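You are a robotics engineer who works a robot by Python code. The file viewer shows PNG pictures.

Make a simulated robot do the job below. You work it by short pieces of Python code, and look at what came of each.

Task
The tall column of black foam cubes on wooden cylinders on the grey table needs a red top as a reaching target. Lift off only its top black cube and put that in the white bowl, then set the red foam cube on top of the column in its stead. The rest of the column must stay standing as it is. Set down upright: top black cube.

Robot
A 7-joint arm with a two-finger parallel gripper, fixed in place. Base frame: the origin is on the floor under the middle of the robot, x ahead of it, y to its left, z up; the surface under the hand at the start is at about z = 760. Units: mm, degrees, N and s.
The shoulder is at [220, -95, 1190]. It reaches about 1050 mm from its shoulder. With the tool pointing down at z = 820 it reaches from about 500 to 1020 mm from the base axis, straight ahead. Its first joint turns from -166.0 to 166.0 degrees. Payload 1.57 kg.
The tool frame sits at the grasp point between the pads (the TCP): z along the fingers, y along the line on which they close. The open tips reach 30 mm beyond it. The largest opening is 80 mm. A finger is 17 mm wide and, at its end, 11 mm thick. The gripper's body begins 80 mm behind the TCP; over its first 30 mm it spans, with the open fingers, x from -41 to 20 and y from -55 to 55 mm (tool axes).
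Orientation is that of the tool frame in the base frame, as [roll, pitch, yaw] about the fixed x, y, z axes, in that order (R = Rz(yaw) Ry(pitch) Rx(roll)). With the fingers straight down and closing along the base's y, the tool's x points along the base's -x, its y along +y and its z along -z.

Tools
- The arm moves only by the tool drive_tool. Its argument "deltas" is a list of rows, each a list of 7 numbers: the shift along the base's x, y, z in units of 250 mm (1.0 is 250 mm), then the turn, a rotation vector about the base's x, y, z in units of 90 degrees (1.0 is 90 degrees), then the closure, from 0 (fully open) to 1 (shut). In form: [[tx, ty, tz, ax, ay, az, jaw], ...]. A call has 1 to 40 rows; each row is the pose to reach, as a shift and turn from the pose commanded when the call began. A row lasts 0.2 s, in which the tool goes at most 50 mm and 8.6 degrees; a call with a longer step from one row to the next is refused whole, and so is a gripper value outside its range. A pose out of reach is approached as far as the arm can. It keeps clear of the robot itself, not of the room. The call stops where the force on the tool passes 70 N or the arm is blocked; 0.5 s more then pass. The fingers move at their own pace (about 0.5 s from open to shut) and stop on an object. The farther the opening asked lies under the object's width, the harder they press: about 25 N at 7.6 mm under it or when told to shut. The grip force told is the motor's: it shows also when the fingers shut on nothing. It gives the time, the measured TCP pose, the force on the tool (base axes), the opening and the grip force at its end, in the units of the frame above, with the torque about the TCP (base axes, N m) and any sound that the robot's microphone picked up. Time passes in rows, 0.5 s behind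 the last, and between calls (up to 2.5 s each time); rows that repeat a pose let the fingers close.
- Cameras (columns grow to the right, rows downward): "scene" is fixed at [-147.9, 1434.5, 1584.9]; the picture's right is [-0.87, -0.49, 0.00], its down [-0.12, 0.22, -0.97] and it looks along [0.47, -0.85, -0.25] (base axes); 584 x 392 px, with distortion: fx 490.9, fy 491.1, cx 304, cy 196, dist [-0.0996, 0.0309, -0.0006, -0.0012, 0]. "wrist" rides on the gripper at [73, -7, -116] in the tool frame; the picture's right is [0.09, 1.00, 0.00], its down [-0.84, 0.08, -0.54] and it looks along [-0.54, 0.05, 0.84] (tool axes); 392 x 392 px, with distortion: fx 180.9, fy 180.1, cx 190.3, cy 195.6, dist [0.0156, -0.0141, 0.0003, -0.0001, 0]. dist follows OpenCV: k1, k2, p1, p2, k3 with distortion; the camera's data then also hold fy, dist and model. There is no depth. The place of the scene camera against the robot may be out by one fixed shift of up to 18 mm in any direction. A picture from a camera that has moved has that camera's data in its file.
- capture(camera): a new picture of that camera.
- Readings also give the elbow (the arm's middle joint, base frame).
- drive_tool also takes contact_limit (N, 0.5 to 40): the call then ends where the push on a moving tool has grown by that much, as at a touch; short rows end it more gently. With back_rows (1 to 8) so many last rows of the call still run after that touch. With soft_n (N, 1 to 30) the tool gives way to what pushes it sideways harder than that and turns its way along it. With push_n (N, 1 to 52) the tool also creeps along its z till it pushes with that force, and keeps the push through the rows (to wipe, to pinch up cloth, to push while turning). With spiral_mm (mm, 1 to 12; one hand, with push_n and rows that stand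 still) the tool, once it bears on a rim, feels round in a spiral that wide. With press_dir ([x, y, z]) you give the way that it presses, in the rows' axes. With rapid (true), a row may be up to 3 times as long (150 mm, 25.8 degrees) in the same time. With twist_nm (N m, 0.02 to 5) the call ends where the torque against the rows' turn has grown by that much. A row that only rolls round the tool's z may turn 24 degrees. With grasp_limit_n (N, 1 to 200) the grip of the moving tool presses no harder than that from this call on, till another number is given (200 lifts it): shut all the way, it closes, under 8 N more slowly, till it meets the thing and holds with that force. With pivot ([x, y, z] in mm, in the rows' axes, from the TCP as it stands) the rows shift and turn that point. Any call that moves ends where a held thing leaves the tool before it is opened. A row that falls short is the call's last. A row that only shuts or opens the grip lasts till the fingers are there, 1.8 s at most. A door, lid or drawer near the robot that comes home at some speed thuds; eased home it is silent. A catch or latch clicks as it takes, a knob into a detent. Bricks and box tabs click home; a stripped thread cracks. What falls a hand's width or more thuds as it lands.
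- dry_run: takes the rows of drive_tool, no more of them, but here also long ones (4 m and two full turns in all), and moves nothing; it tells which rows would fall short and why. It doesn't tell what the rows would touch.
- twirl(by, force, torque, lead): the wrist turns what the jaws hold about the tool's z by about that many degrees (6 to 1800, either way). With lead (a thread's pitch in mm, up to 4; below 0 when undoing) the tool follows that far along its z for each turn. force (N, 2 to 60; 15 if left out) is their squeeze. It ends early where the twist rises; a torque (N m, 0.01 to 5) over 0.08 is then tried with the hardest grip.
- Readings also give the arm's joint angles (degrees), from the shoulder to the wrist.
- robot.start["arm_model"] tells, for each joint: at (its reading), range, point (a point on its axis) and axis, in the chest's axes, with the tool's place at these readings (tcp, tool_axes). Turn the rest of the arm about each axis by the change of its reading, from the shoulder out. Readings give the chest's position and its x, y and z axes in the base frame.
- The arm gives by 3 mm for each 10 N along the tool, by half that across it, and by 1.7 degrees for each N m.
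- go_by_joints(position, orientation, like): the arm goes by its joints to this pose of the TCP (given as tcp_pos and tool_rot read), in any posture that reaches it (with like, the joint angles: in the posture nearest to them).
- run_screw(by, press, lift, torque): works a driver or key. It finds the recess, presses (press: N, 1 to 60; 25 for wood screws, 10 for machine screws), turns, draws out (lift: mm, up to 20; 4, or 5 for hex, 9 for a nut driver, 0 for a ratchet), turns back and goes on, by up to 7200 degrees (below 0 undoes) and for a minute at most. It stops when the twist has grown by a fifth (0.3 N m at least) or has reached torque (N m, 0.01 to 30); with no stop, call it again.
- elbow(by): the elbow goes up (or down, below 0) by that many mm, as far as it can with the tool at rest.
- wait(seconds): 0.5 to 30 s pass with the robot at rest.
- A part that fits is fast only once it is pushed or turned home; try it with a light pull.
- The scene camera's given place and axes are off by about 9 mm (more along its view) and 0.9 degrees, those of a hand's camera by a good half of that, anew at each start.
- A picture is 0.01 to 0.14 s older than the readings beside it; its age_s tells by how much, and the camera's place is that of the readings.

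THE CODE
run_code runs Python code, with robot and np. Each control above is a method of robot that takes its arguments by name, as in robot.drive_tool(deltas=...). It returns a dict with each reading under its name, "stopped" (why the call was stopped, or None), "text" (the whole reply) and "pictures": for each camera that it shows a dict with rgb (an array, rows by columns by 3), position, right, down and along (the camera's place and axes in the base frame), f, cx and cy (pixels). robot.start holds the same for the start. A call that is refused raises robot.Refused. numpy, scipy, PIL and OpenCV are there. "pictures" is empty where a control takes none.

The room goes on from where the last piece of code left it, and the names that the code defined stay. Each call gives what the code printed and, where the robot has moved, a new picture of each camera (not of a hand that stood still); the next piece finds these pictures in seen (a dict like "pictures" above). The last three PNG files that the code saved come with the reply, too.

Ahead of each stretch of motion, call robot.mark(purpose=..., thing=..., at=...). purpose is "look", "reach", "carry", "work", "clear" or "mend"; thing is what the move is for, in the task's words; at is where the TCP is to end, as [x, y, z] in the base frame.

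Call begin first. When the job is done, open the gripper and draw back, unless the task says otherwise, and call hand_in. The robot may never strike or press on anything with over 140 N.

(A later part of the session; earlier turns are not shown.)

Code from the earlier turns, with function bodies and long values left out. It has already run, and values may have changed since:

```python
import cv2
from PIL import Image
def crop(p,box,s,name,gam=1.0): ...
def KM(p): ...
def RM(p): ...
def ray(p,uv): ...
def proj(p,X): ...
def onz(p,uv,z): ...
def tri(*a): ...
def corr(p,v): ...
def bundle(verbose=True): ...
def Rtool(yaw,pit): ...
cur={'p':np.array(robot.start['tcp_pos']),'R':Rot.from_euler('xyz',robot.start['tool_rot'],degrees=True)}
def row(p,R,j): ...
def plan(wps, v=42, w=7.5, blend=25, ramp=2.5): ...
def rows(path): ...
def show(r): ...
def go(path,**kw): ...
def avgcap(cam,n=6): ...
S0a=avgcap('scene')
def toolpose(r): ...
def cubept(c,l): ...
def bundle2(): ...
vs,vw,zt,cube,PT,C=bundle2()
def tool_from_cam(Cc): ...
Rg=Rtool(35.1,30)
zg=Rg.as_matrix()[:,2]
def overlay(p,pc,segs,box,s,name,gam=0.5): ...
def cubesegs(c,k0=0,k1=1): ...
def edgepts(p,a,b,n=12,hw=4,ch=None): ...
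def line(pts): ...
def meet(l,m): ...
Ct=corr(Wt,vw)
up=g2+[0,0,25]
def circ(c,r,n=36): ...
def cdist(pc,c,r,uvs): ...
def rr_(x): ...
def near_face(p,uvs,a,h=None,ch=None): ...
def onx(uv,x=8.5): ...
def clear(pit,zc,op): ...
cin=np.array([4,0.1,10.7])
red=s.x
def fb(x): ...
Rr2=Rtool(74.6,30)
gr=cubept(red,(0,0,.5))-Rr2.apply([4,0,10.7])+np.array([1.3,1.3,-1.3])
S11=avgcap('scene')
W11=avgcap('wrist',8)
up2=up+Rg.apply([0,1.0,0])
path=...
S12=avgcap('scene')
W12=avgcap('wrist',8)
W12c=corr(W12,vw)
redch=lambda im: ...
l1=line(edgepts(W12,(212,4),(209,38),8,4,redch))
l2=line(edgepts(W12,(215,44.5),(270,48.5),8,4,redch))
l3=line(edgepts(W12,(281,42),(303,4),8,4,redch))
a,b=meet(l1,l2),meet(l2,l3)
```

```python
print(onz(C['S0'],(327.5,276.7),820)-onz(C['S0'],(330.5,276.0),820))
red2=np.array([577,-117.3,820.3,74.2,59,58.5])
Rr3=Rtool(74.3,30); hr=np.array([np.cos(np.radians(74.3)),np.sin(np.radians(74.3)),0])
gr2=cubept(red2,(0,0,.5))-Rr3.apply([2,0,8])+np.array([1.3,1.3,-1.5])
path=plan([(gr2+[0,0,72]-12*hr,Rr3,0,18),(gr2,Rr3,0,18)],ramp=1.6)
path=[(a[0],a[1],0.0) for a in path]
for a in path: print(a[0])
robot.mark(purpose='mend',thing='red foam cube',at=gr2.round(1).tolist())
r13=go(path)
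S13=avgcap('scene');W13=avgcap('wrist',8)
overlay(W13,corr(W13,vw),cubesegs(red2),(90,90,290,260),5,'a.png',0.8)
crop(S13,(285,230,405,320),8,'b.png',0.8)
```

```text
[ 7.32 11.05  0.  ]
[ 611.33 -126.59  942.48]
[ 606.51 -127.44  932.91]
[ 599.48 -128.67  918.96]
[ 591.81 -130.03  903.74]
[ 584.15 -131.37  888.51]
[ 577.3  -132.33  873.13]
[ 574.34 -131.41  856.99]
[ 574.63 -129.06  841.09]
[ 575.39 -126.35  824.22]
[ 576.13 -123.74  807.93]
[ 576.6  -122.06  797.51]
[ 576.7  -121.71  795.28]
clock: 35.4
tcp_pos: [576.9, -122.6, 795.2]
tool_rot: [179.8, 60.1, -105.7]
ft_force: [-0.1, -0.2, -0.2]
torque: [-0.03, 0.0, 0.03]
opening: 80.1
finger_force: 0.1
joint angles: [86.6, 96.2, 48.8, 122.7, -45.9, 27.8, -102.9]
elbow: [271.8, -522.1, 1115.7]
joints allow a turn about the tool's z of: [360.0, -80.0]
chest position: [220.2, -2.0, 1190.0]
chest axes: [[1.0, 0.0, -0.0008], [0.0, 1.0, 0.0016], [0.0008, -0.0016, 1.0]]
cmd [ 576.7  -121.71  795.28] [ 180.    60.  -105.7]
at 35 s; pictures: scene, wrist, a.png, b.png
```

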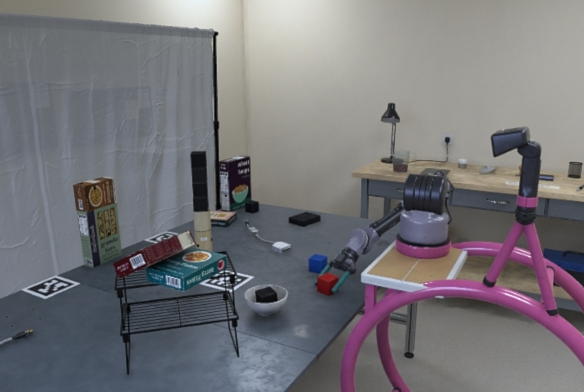

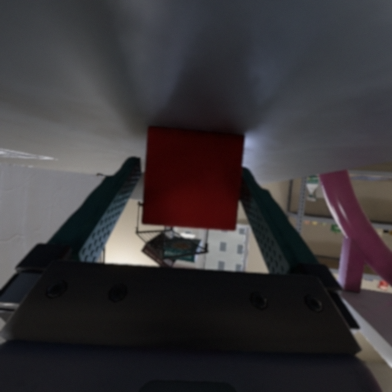

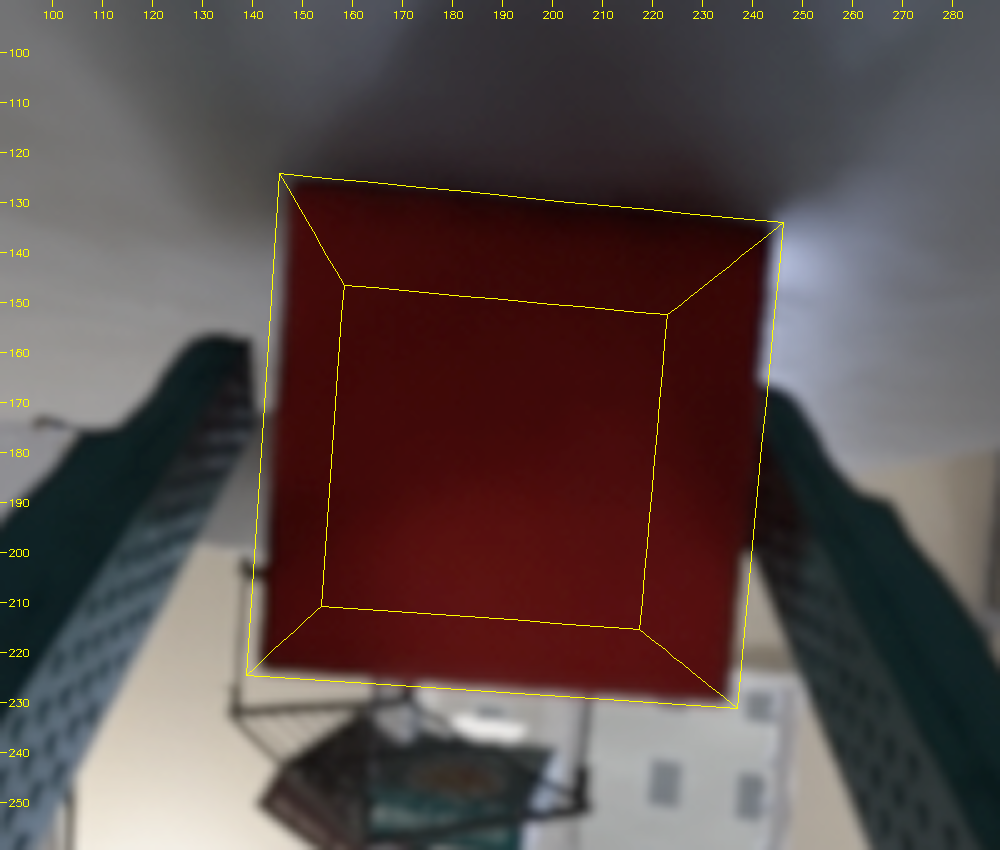

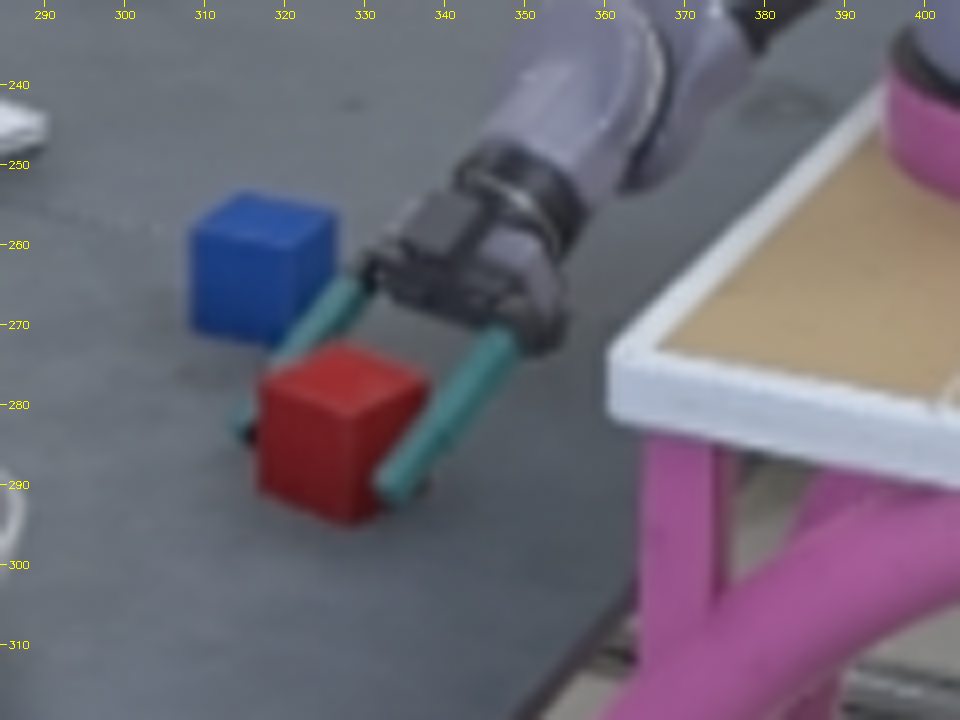

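```python
gr3=gr2+Rr3.apply([0,1.8,0])+2.5*hr
robot.mark(purpose='mend',thing='red foam cube',at=gr3.round(1).tolist())
r14=go([(gr3,Rr3,0.1),(gr3,Rr3,1.0)],grasp_limit_n=18)
W14=avgcap('wrist',6)
robot.mark(purpose='carry',thing='red foam cube',at=(gr3+[0,0,45]).round(1).tolist())
r15=go(plan([(gr3+[0,0,45],Rr3,1.0,14)],ramp=1.6))
S15=avgcap('scene');W15=avgcap('wrist',8)
crop(W14,(110,90,270,250),5,'a.png',0.8)
crop(W15,(110,90,270,250),5,'b.png',0.8)
crop(S15,(285,220,405,310),8,'c.png',0.8)
```

```text
clock: 37.1
tcp_pos: [576.4, -118.9, 795.1]
tool_rot: [-180.0, 60.0, -105.5]
ft_force: [0.1, 0.2, 1.0]
torque: [-0.04, 0.0, 0.02]
opening: 59.0
finger_force: 16.7
joint angles: [86.4, 96.1, 48.6, 123.1, -45.9, 27.2, -102.6]
elbow: [276.9, -519.6, 1117.7]
joints allow a turn about the tool's z of: [360.0, -90.0]
chest position: [220.1, -2.0, 1190.0]
chest axes: [[1.0, 0.0, -0.0008], [0.0, 1.0, 0.0016], [0.0008, -0.0016, 1.0]]
cmd [ 575.64 -118.81  795.28] [ 180.    60.  -105.7]
clock: 38.6
tcp_pos: [576.3, -119.7, 840.9]
tool_rot: [-180.0, 60.0, -105.5]
ft_force: [-0.4, -0.2, -0.2]
torque: [0.02, 0.0, 0.02]
opening: 59.0
finger_force: 16.7
joint angles: [87.0, 91.3, 51.8, 127.6, -44.1, 26.8, -99.4]
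elbow: [271.8, -527.6, 1154.2]
joints allow a turn about the tool's z of: [360.0, -90.0]
chest position: [220.1, -2.0, 1190.1]
chest axes: [[1.0, 0.0, -0.0008], [0.0, 1.0, 0.0016], [0.0008, -0.0016, 1.0]]
cmd [ 575.64 -118.81  840.28] [ 180.    60.  -105.7]
at 39 s; pictures: scene, wrist, a.png, b.png, c.png
```

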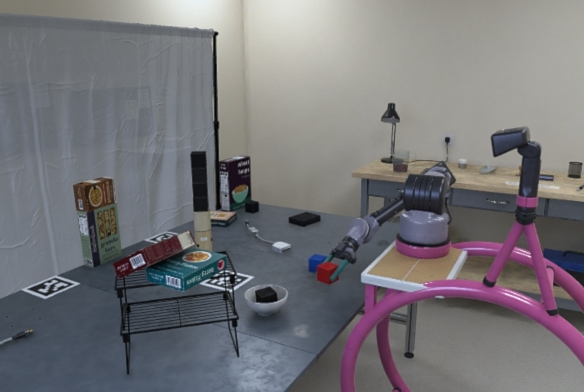

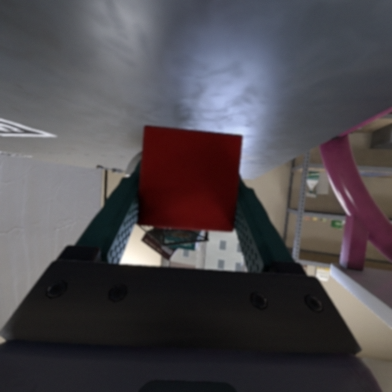

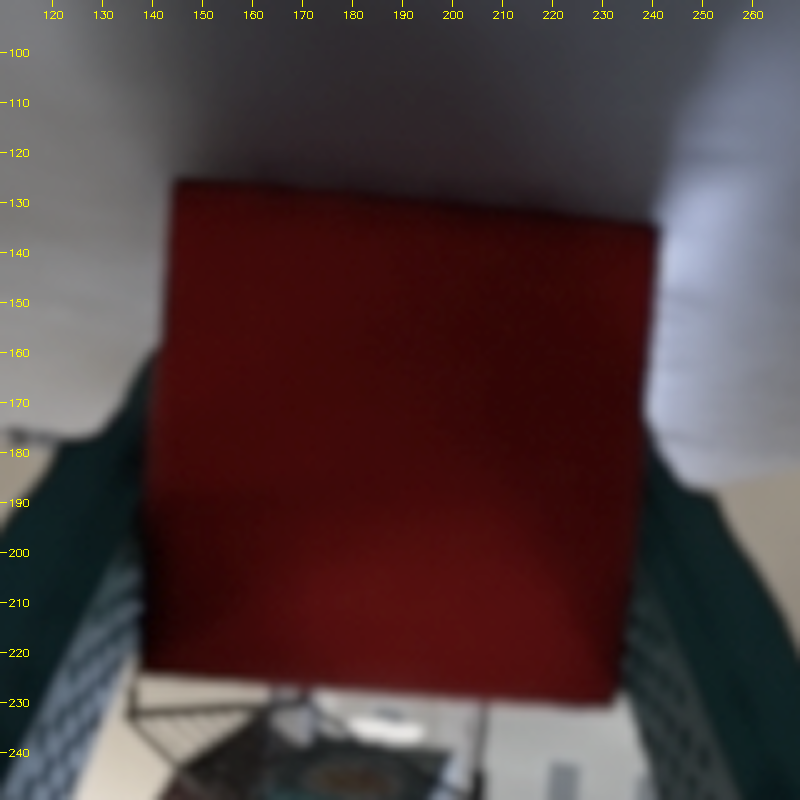

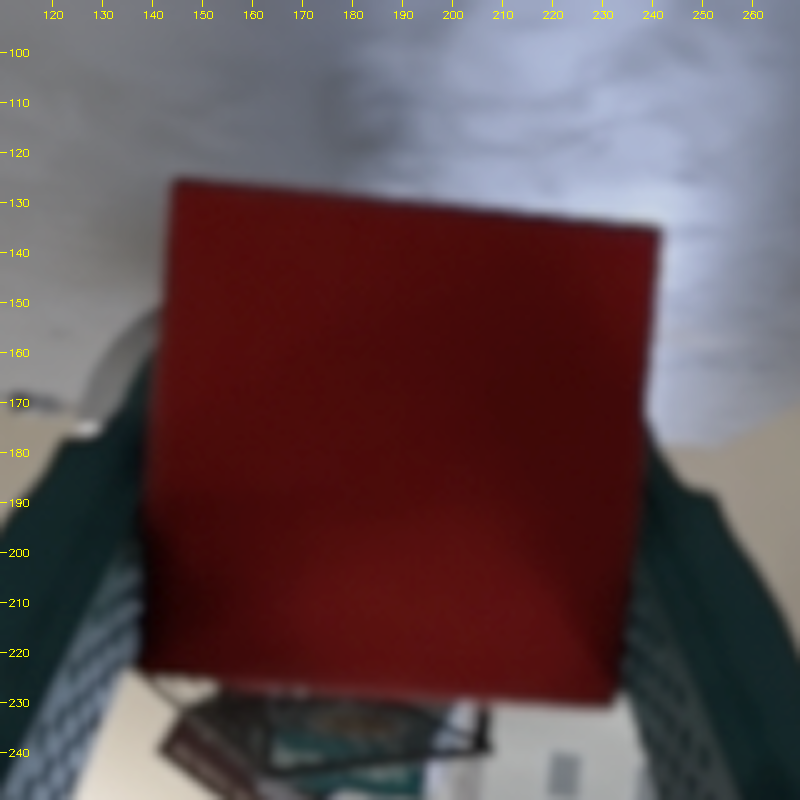

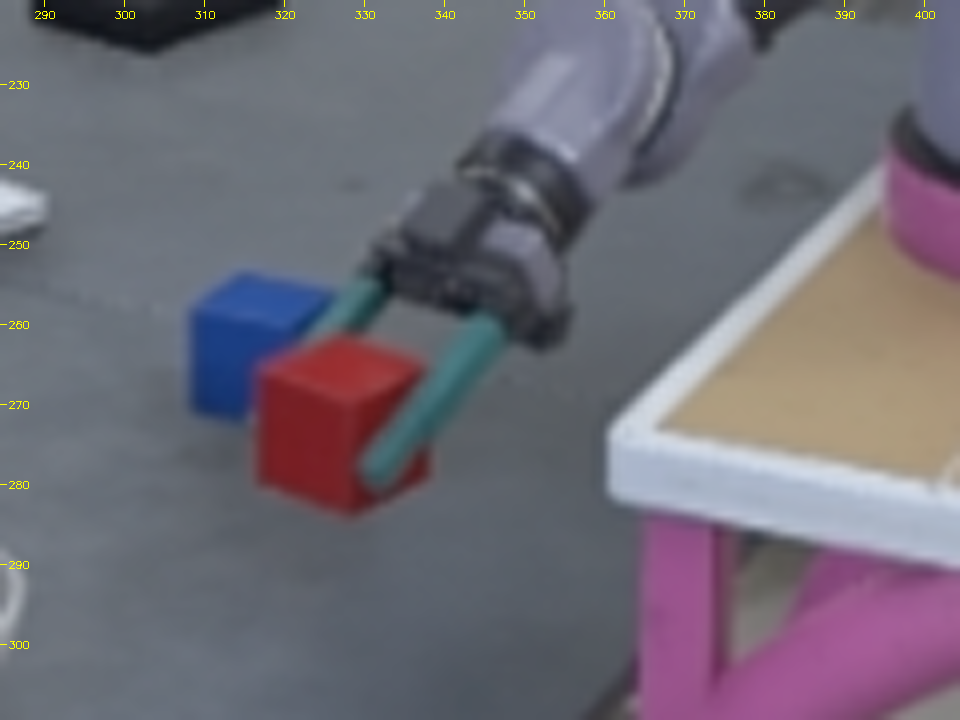

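```python
xr,c_=near_face(W15,np.array([(143.8,124.8),(242.3,134.8),(232.8,231.3),(137,223.6)]),59);print(xr,c_)
cin_r=xr[:3]
up2=up+Rg.apply([0,1.0,0])+Rg.apply(cin-cin_r)
app=up2+[-105,-22,8]
path=plan([(gr3+[20,5,130],Rtool(72,30),1.0,32),(app+[-45,-5,-18],Rg,1.0,38),(app,Rg,1.0,26)],ramp=2.4)
print(len(path),robot.dry_run(deltas=rows(path))['text'])
robot.mark(purpose='carry',thing='red foam cube',at=app.round(1).tolist())
r16=go(path)
S16=avgcap('scene');W16=avgcap('wrist',8)
overlay(W16,corr(W16,vw),cubesegs(cube,1,2),(110,50,270,250),5,'a.png',0.7)
crop(S16,(170,100,290,260),6,'b.png',0.6)
```

```text
[ 1.14  0.09  7.77 -0.53  0.29  0.05] 0.16560331030537107
23 every row is in reach
clock: 44.4
tcp_pos: [1041.2, -118.4, 1323.9]
tool_rot: [179.7, 59.9, -145.3]
ft_force: [0.0, 0.0, -0.9]
torque: [-0.03, 0.0, -0.01]
opening: 59.0
finger_force: 16.7
joint angles: [42.7, 50.7, 64.0, 70.1, -18.5, 35.1, -50.1]
elbow: [501.9, -303.1, 1454.2]
joints allow a turn about the tool's z of: [270.0, -140.0]
chest position: [220.8, -2.9, 1189.2]
chest axes: [[1.0, 0.0, -0.0011], [0.0, 1.0, 0.0011], [0.0011, -0.0011, 1.0]]
cmd [1042.06 -117.1  1325.03] [-180.    60.  -144.9]
at 44 s; pictures: scene, wrist, a.png, b.png
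```

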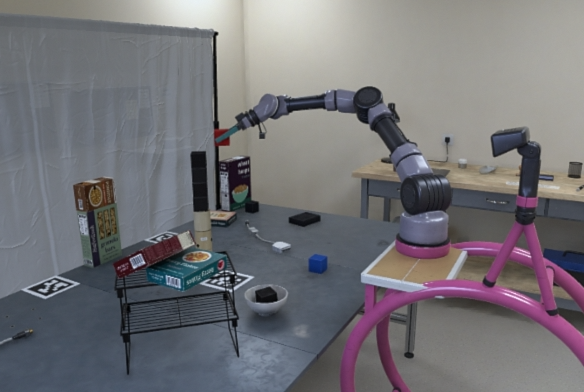

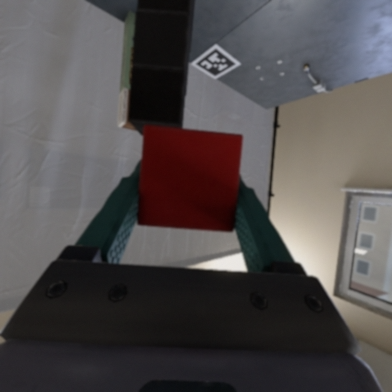

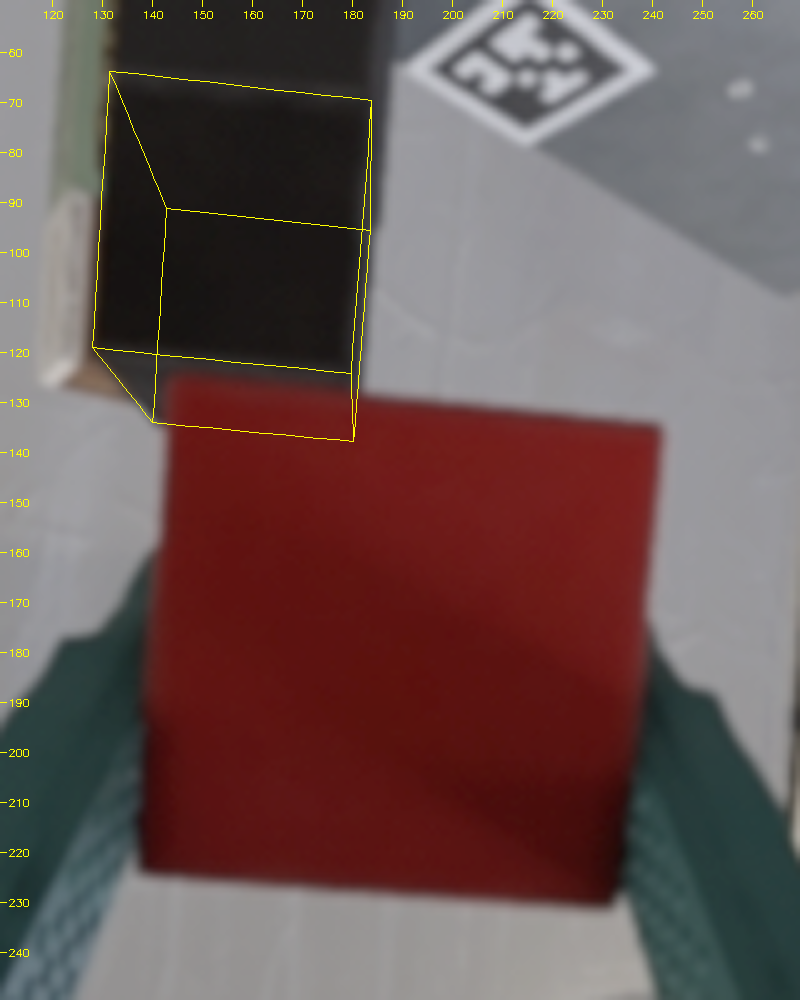

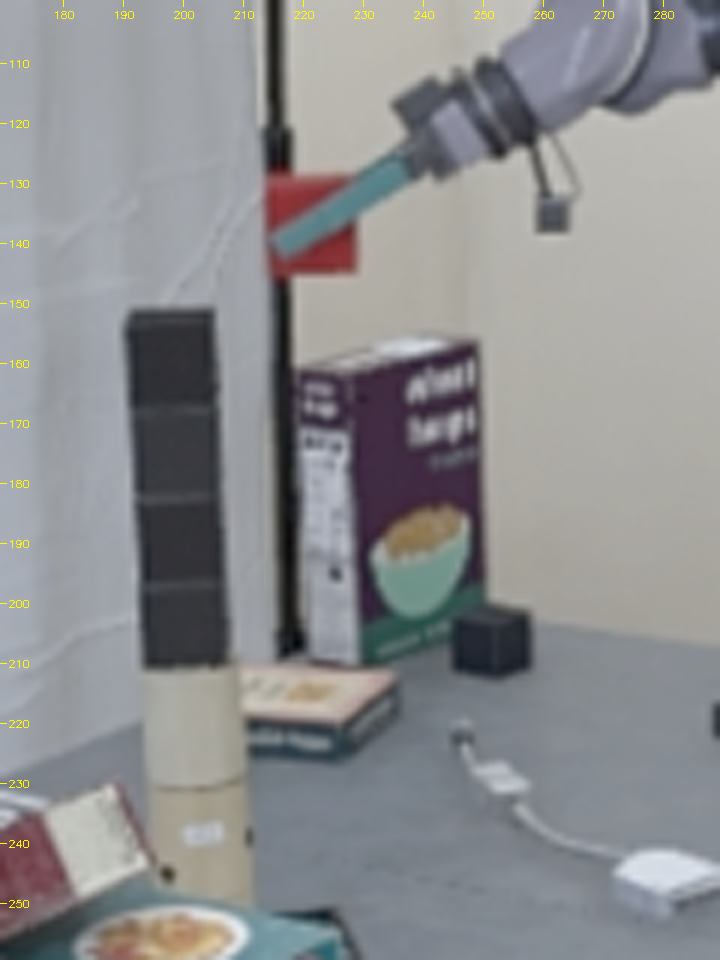

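```python
h12=up2+[0,0,-13]
path=plan([(up2+[-12,-2.5,3],Rg,1.0,20),(h12,Rg,1.0,9)],ramp=2.0)
for a in path: print(a[0])
robot.mark(purpose='carry',thing='red foam cube',at=h12.round(1).tolist())
r17=go(path)
S17=avgcap('scene');W17=avgcap('wrist',10)
crop(W17,(120,40,280,170),6,'a.png',0.5)
crop(S17,(175,120,235,185),14,'b.png',0.6)
```

```text
[1044.18 -116.65 1324.92]
[1053.95 -114.6  1324.39]
[1071.41 -110.94 1323.45]
[1090.93 -106.85 1322.4 ]
[1110.37 -102.77 1321.31]
[1127.4   -99.2  1319.17]
[1138.23  -96.94 1314.39]
[1143.81  -95.77 1308.36]
[1146.49  -95.22 1304.8 ]
[1147.06  -95.1  1304.03]
clock: 46.7
tcp_pos: [1145.1, -95.1, 1304.8]
tool_rot: [180.0, 59.9, -145.1]
ft_force: [-0.1, 0.4, -0.5]
torque: [0.01, 0.0, 0.0]
opening: 59.0
finger_force: 16.7
joint angles: [22.5, 63.6, 56.1, 35.3, -24.9, 51.3, -57.2]
elbow: [602.9, -215.2, 1365.1]
joints allow a turn about the tool's z of: [250.0, -120.0]
chest position: [220.9, -2.6, 1189.2]
chest axes: [[1.0, 0.0001, -0.0012], [-0.0001, 1.0, 0.0009], [0.0012, -0.0009, 1.0]]
cmd [1147.06  -95.1  1304.03] [-180.    60.  -144.9]
at 47 s; pictures: scene, wrist, a.png, b.png
```

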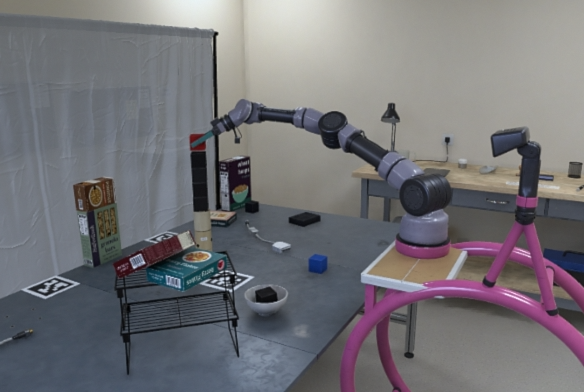

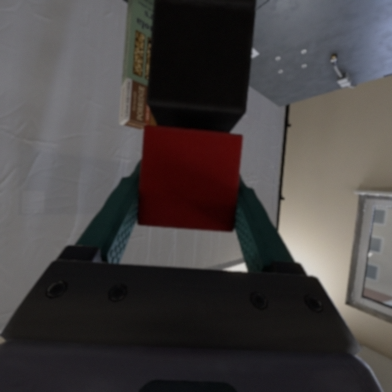

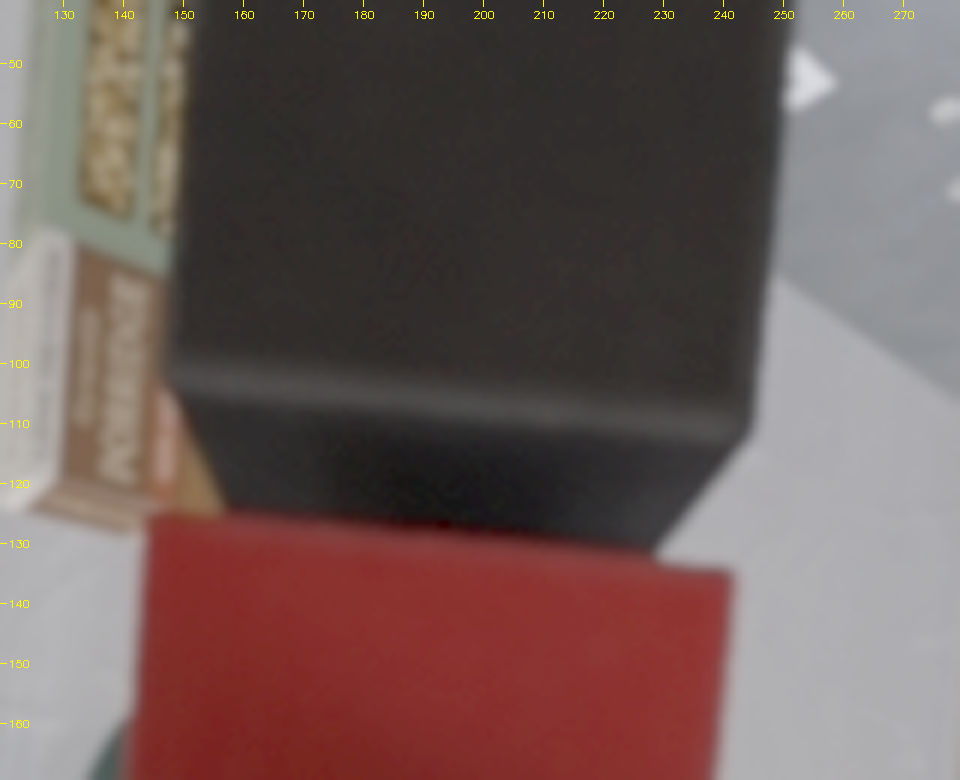

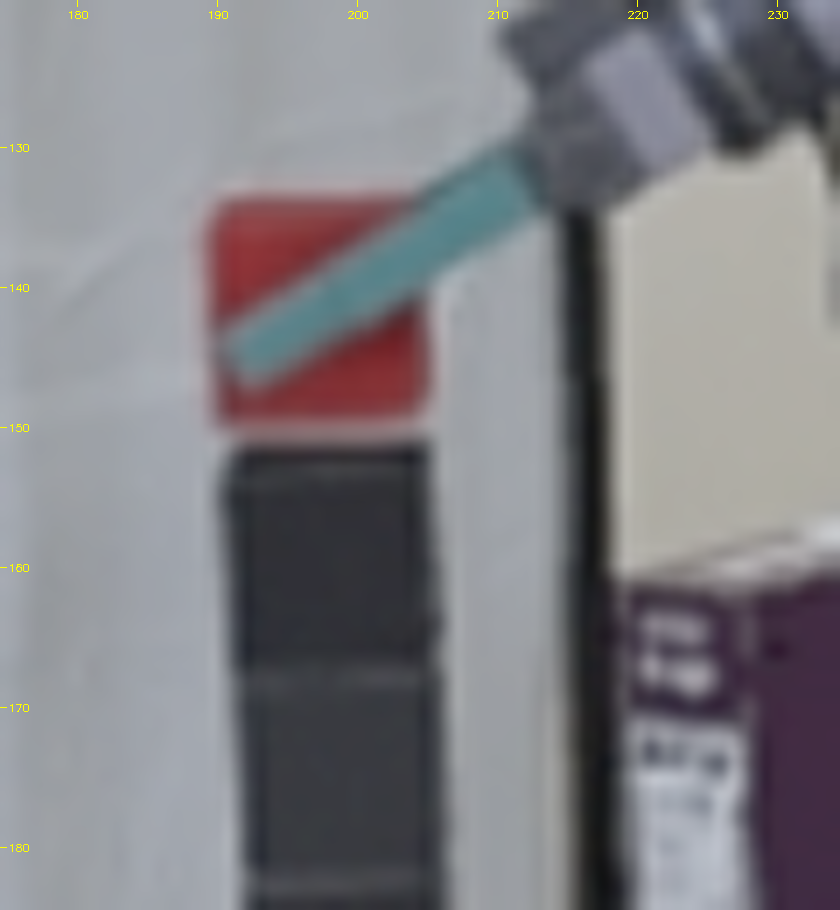

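```python
Lb=edgepts(W17,(149.3,78),(147.6,98),8,3);Rb_=edgepts(W17,(249.5,66),(245.7,106),10,3)
Lr=edgepts(W17,(143.3,134),(141.5,155),8,3);Rr_e=edgepts(W17,(241.3,140),(238.7,168),8,3)
top=edgepts(W17,(160,104),(235,111),10,2.5)
bot=edgepts(W17,(160,126.3),(225,132.5),10,3,lambda im:im[...,0])
# level frame riding on the tool: a ahead, b left, c up
Rl=Rtool(0,30); anear=Rl.apply(cin_r)[0]-29.5
def onface(uv):
    o,d=ray(Ct,uv);o,d=Rl.apply(o),Rl.apply(d);return o+d*(anear-o[0])/d[0]
for n,e in dict(Lb=Lb,Rb=Rb_,Lr=Lr,Rr=Rr_e,bot=bot).items(): print(n,np.mean([onface(u) for u in e],0))
print('top',onface((147.3,103)),onface((245.3,112)),'bot',onface(bot[0]),onface(bot[-1]))
```

```text
Lb [-23.34 -29.02 -55.69]
Rb [-23.34  30.1  -63.09]
Lr [-23.34 -29.56 -22.94]
Rr [-23.34  29.56 -22.62]
bot [-23.34  -0.68 -34.93]
top [-23.34 -28.29 -47.14] [-23.34  30.02 -47.84] bot [-23.34 -20.01 -34.97] [-23.34  18.88 -34.82]
at 47 s; pictures: none, as the robot has not moved
```

```python
h0=h12+Rg.apply([0,0.5,0])
robot.mark(purpose='carry',thing='red foam cube',at=(h0-[0,0,12]).round(1).tolist())
ds=[2,5,7.5,9.3,10.3]+list(np.arange(10.8,14.1,0.45))
r18=go([(h0-[0,0,d],Rg,1.0) for d in ds],contact_limit=1.5)
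S18=avgcap('scene');W18=avgcap('wrist',10)
crop(W18,(120,40,280,170),6,'a.png',0.5)
crop(S18,(175,120,235,185),14,'b.png',0.6)
```

```text
clock: 49.7
tcp_pos: [1146.6, -94.1, 1292.1]
tool_rot: [180.0, 59.9, -145.1]
ft_force: [0.0, -0.3, 1.0]
torque: [-0.03, -0.02, 0.01]
opening: 59.0
finger_force: 16.5
joint angles: [23.2, 63.8, 56.2, 37.4, -24.3, 49.2, -56.9]
elbow: [598.5, -223.4, 1363.2]
joints allow a turn about the tool's z of: [250.0, -120.0]
chest position: [220.9, -2.7, 1189.2]
chest axes: [[1.0, 0.0, -0.0012], [0.0, 1.0, 0.0009], [0.0012, -0.0009, 1.0]]
stopped in row 13: the force on the tool changed by as much as was asked; the commanded pose now lies on the row's line, as far along as the tool got
cmd [1146.6  -94.1 1292.1] [ 180.    59.9 -145.1]
at 50 s; pictures: scene, wrist, a.png, b.png
```

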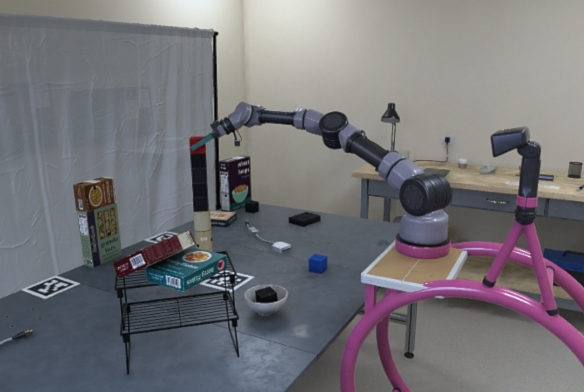

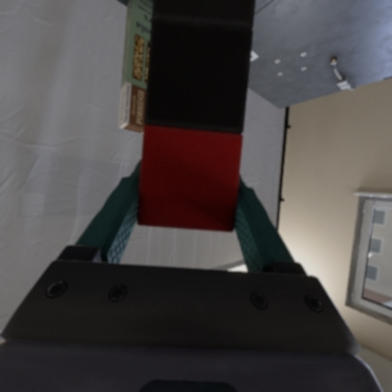

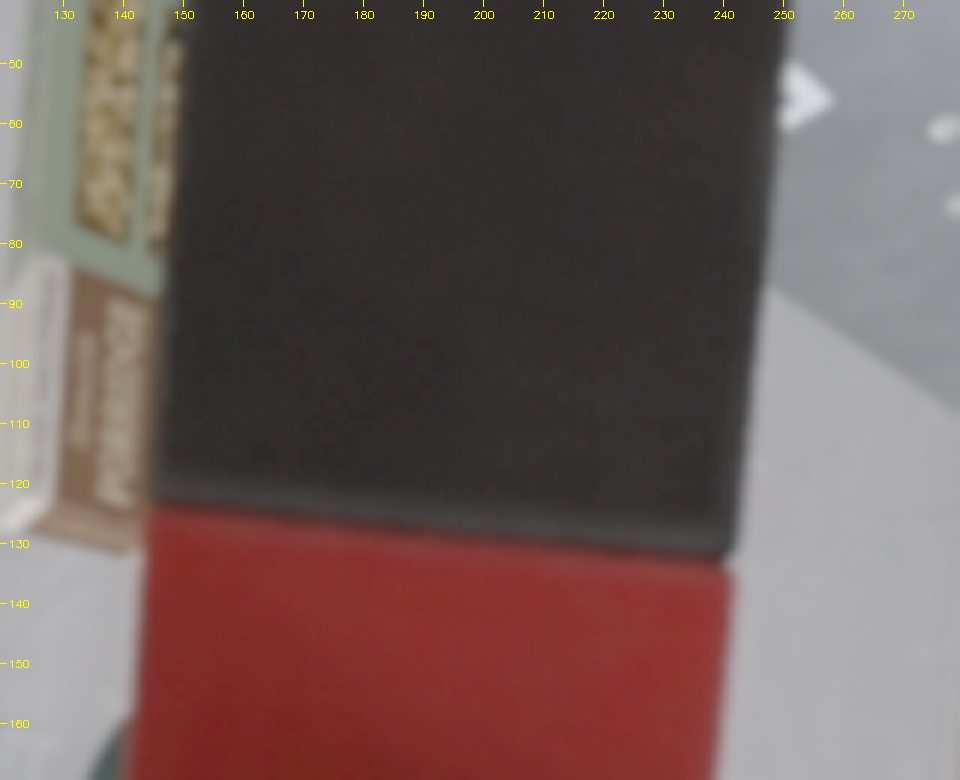

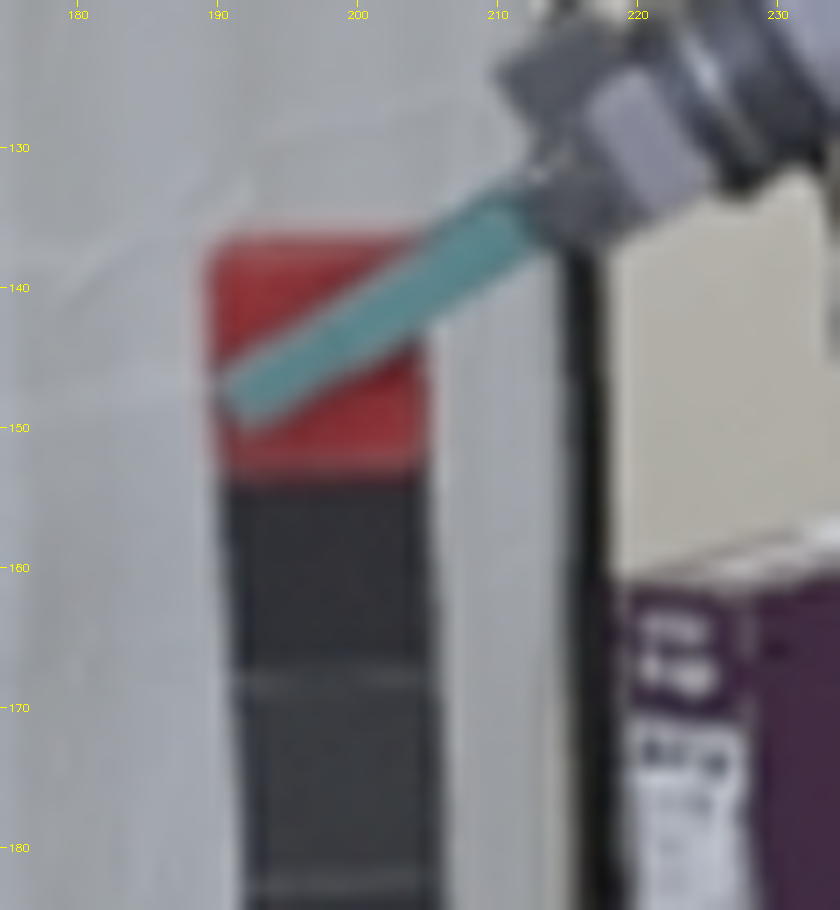

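```python
cur.update(p=h0-[0,0,12.7],R=Rg)
e0=cur['p'].copy(); back=e0-150*zg
robot.mark(purpose='clear',thing='red foam cube',at=e0.round(1).tolist())
r19=go([(e0,Rg,0.0),(e0,Rg,0.0)])
S19=avgcap('scene');W19=avgcap('wrist',6)
crop(W19,(70,20,310,290),4,'a.png',0.5)
```

```text
clock: 50.5
tcp_pos: [1147.0, -94.2, 1292.1]
tool_rot: [179.7, 59.9, -145.2]
ft_force: [-0.4, -0.2, -0.6]
mean force: [-0.2, -0.06, 0.41]
torque: [0.0, 0.03, 0.02]
opening: 79.8
finger_force: 0.1
joint angles: [23.3, 63.8, 56.3, 37.2, -24.3, 49.4, -57.0]
elbow: [601.5, -221.4, 1360.0]
joints allow a turn about the tool's z of: [250.0, -120.0]
chest position: [220.9, -2.7, 1189.2]
chest axes: [[1.0, 0.0, -0.0012], [0.0, 1.0, 0.0009], [0.0012, -0.0009, 1.0]]
cmd [1146.77  -94.69 1291.33] [-180.    60.  -144.9]
at 51 s; pictures: scene, wrist, a.png
```

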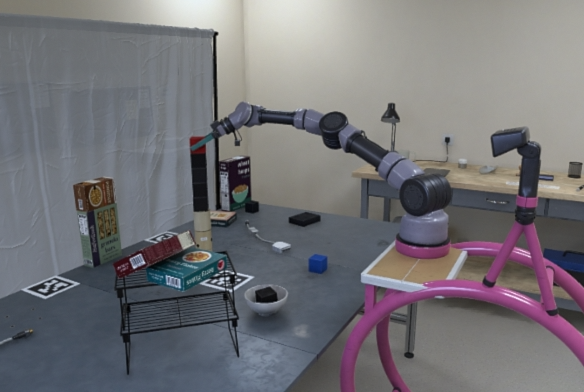

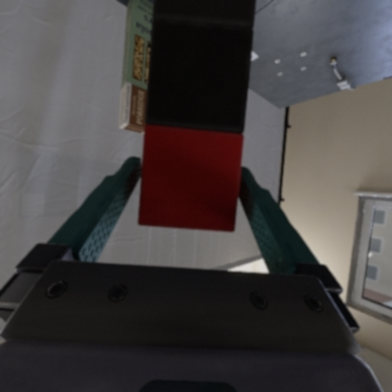

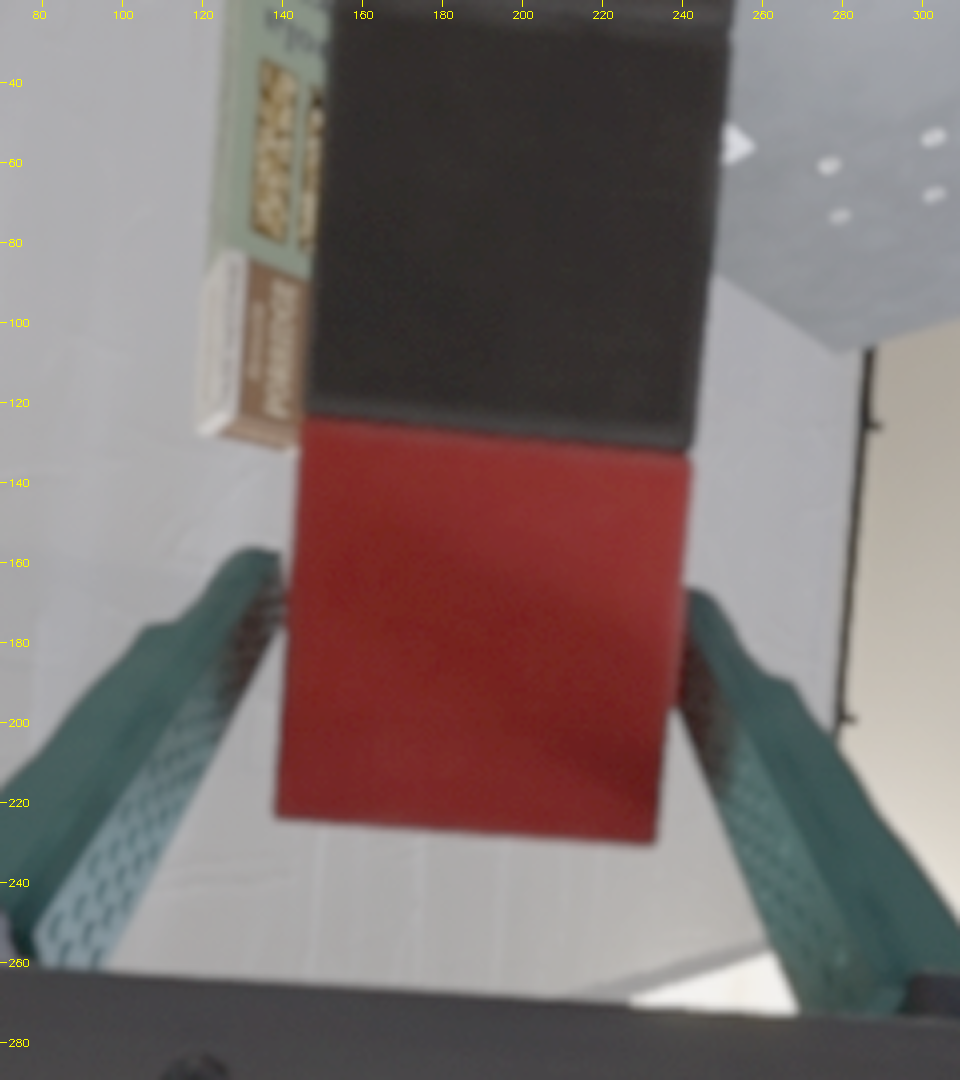

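```python
back=e0-190*zg
robot.mark(purpose='clear',thing='red foam cube',at=back.round(1).tolist())
r20=go(plan([(e0-65*zg,Rg,0,13),(back,Rg,0,30)],ramp=2.0))
S20=avgcap('scene');W20=avgcap('wrist',6)
crop(S20,(160,110,360,330),5,'a.png',0.7)
d=np.abs(S20['rgbf']*S0a['rgbf'].mean()/S20['rgbf'].mean()-S0a['rgbf']).max(2)
Image.fromarray(cv2.resize(np.clip(d*4,0,255).astype(np.uint8),None,fx=2,fy=2)).save('b.png')
```

```text
clock: 53.4
tcp_pos: [1010.3, -188.5, 1387.3]
tool_rot: [179.8, 59.9, -145.2]
ft_force: [-0.2, 1.1, -0.6]
torque: [-0.03, -0.01, -0.02]
opening: 79.8
finger_force: 0.0
joint angles: [49.5, 47.3, 66.2, 66.4, -15.9, 46.3, -58.1]
elbow: [461.0, -319.9, 1471.5]
joints allow a turn about the tool's z of: [270.0, -130.0]
chest position: [220.8, -3.0, 1189.2]
chest axes: [[1.0, 0.0, -0.0011], [0.0, 1.0, 0.0012], [0.0011, -0.0012, 1.0]]
cmd [1012.15 -189.3  1386.33] [-180.    60.  -144.9]
at 53 s; pictures: scene, wrist, a.png, b.png
```

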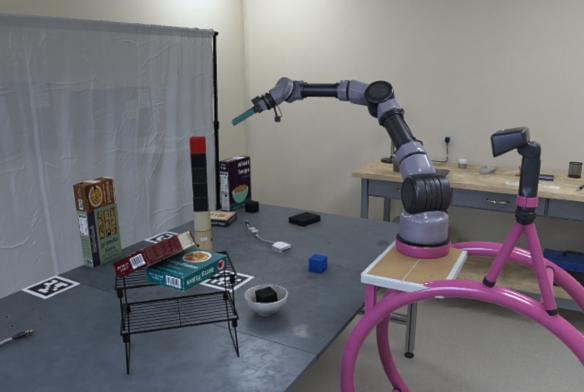

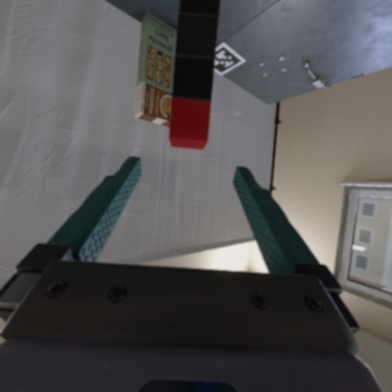

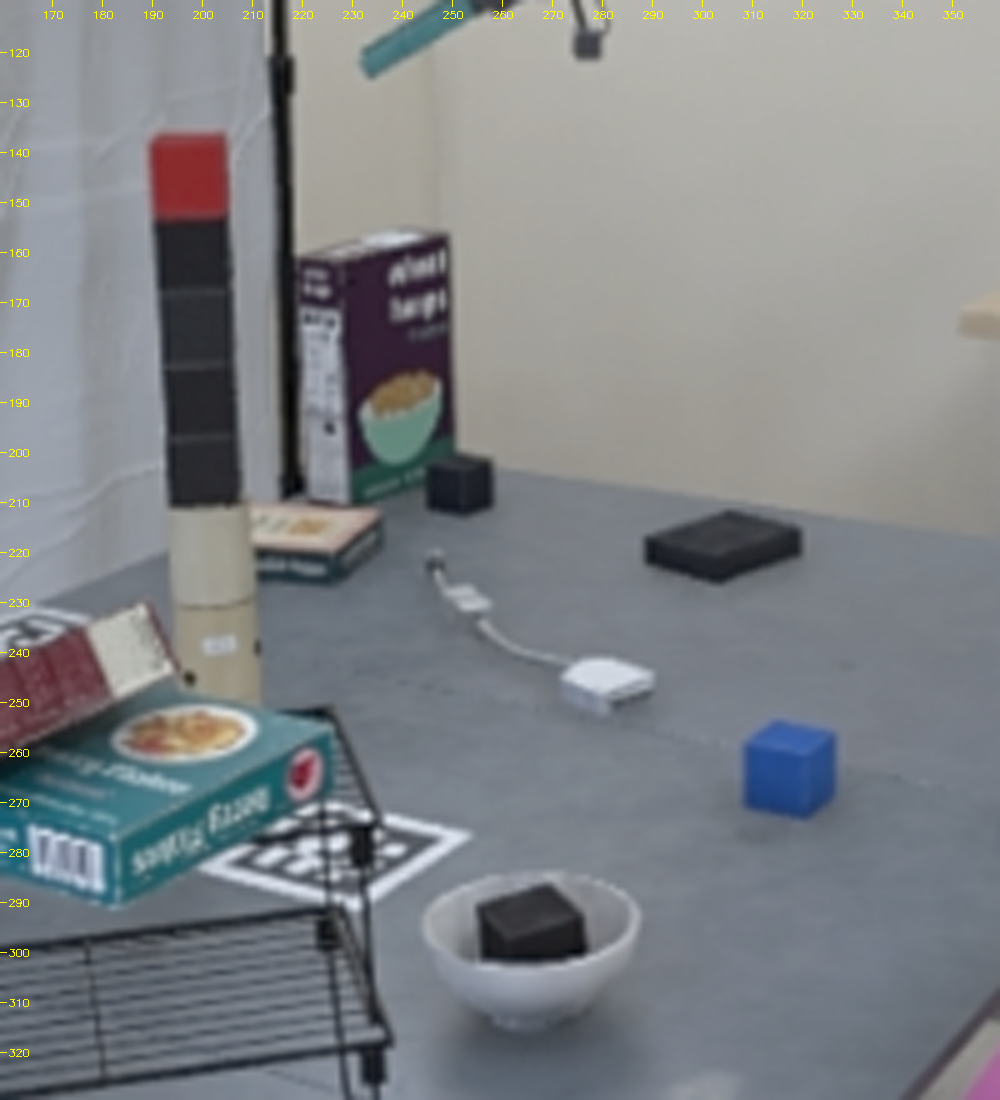

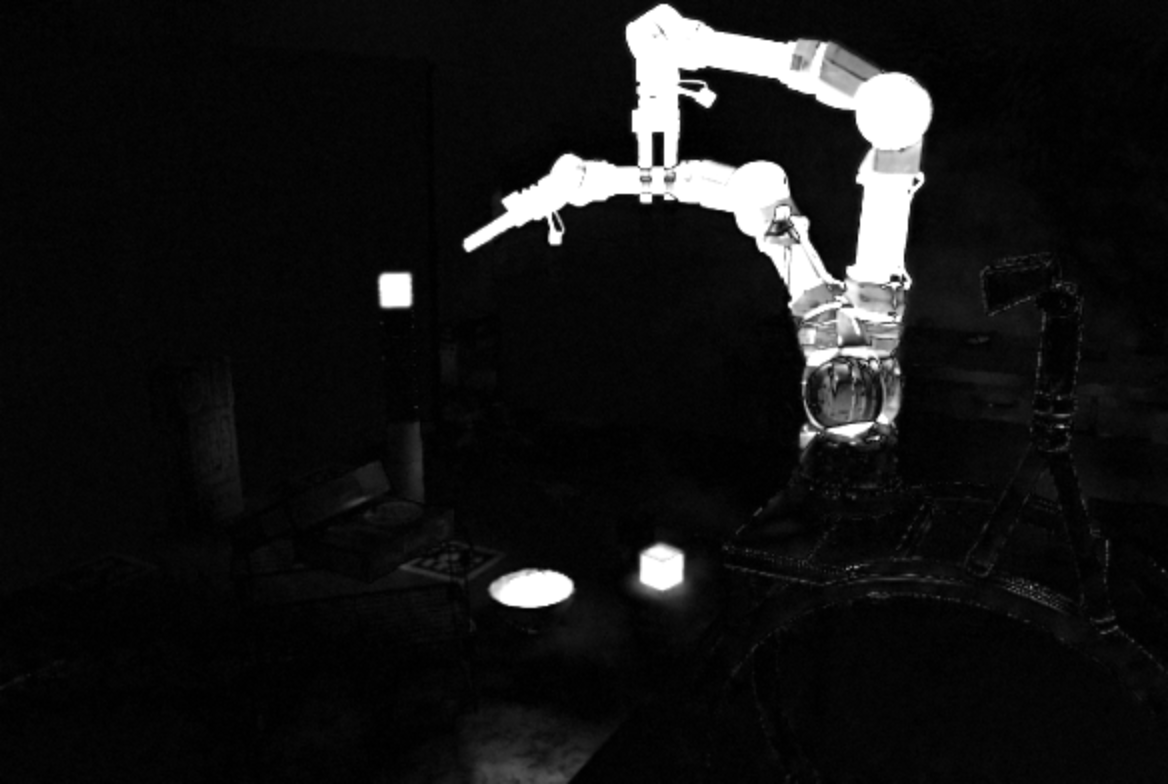

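Request:
hand_in()

```text
Handed in.
```

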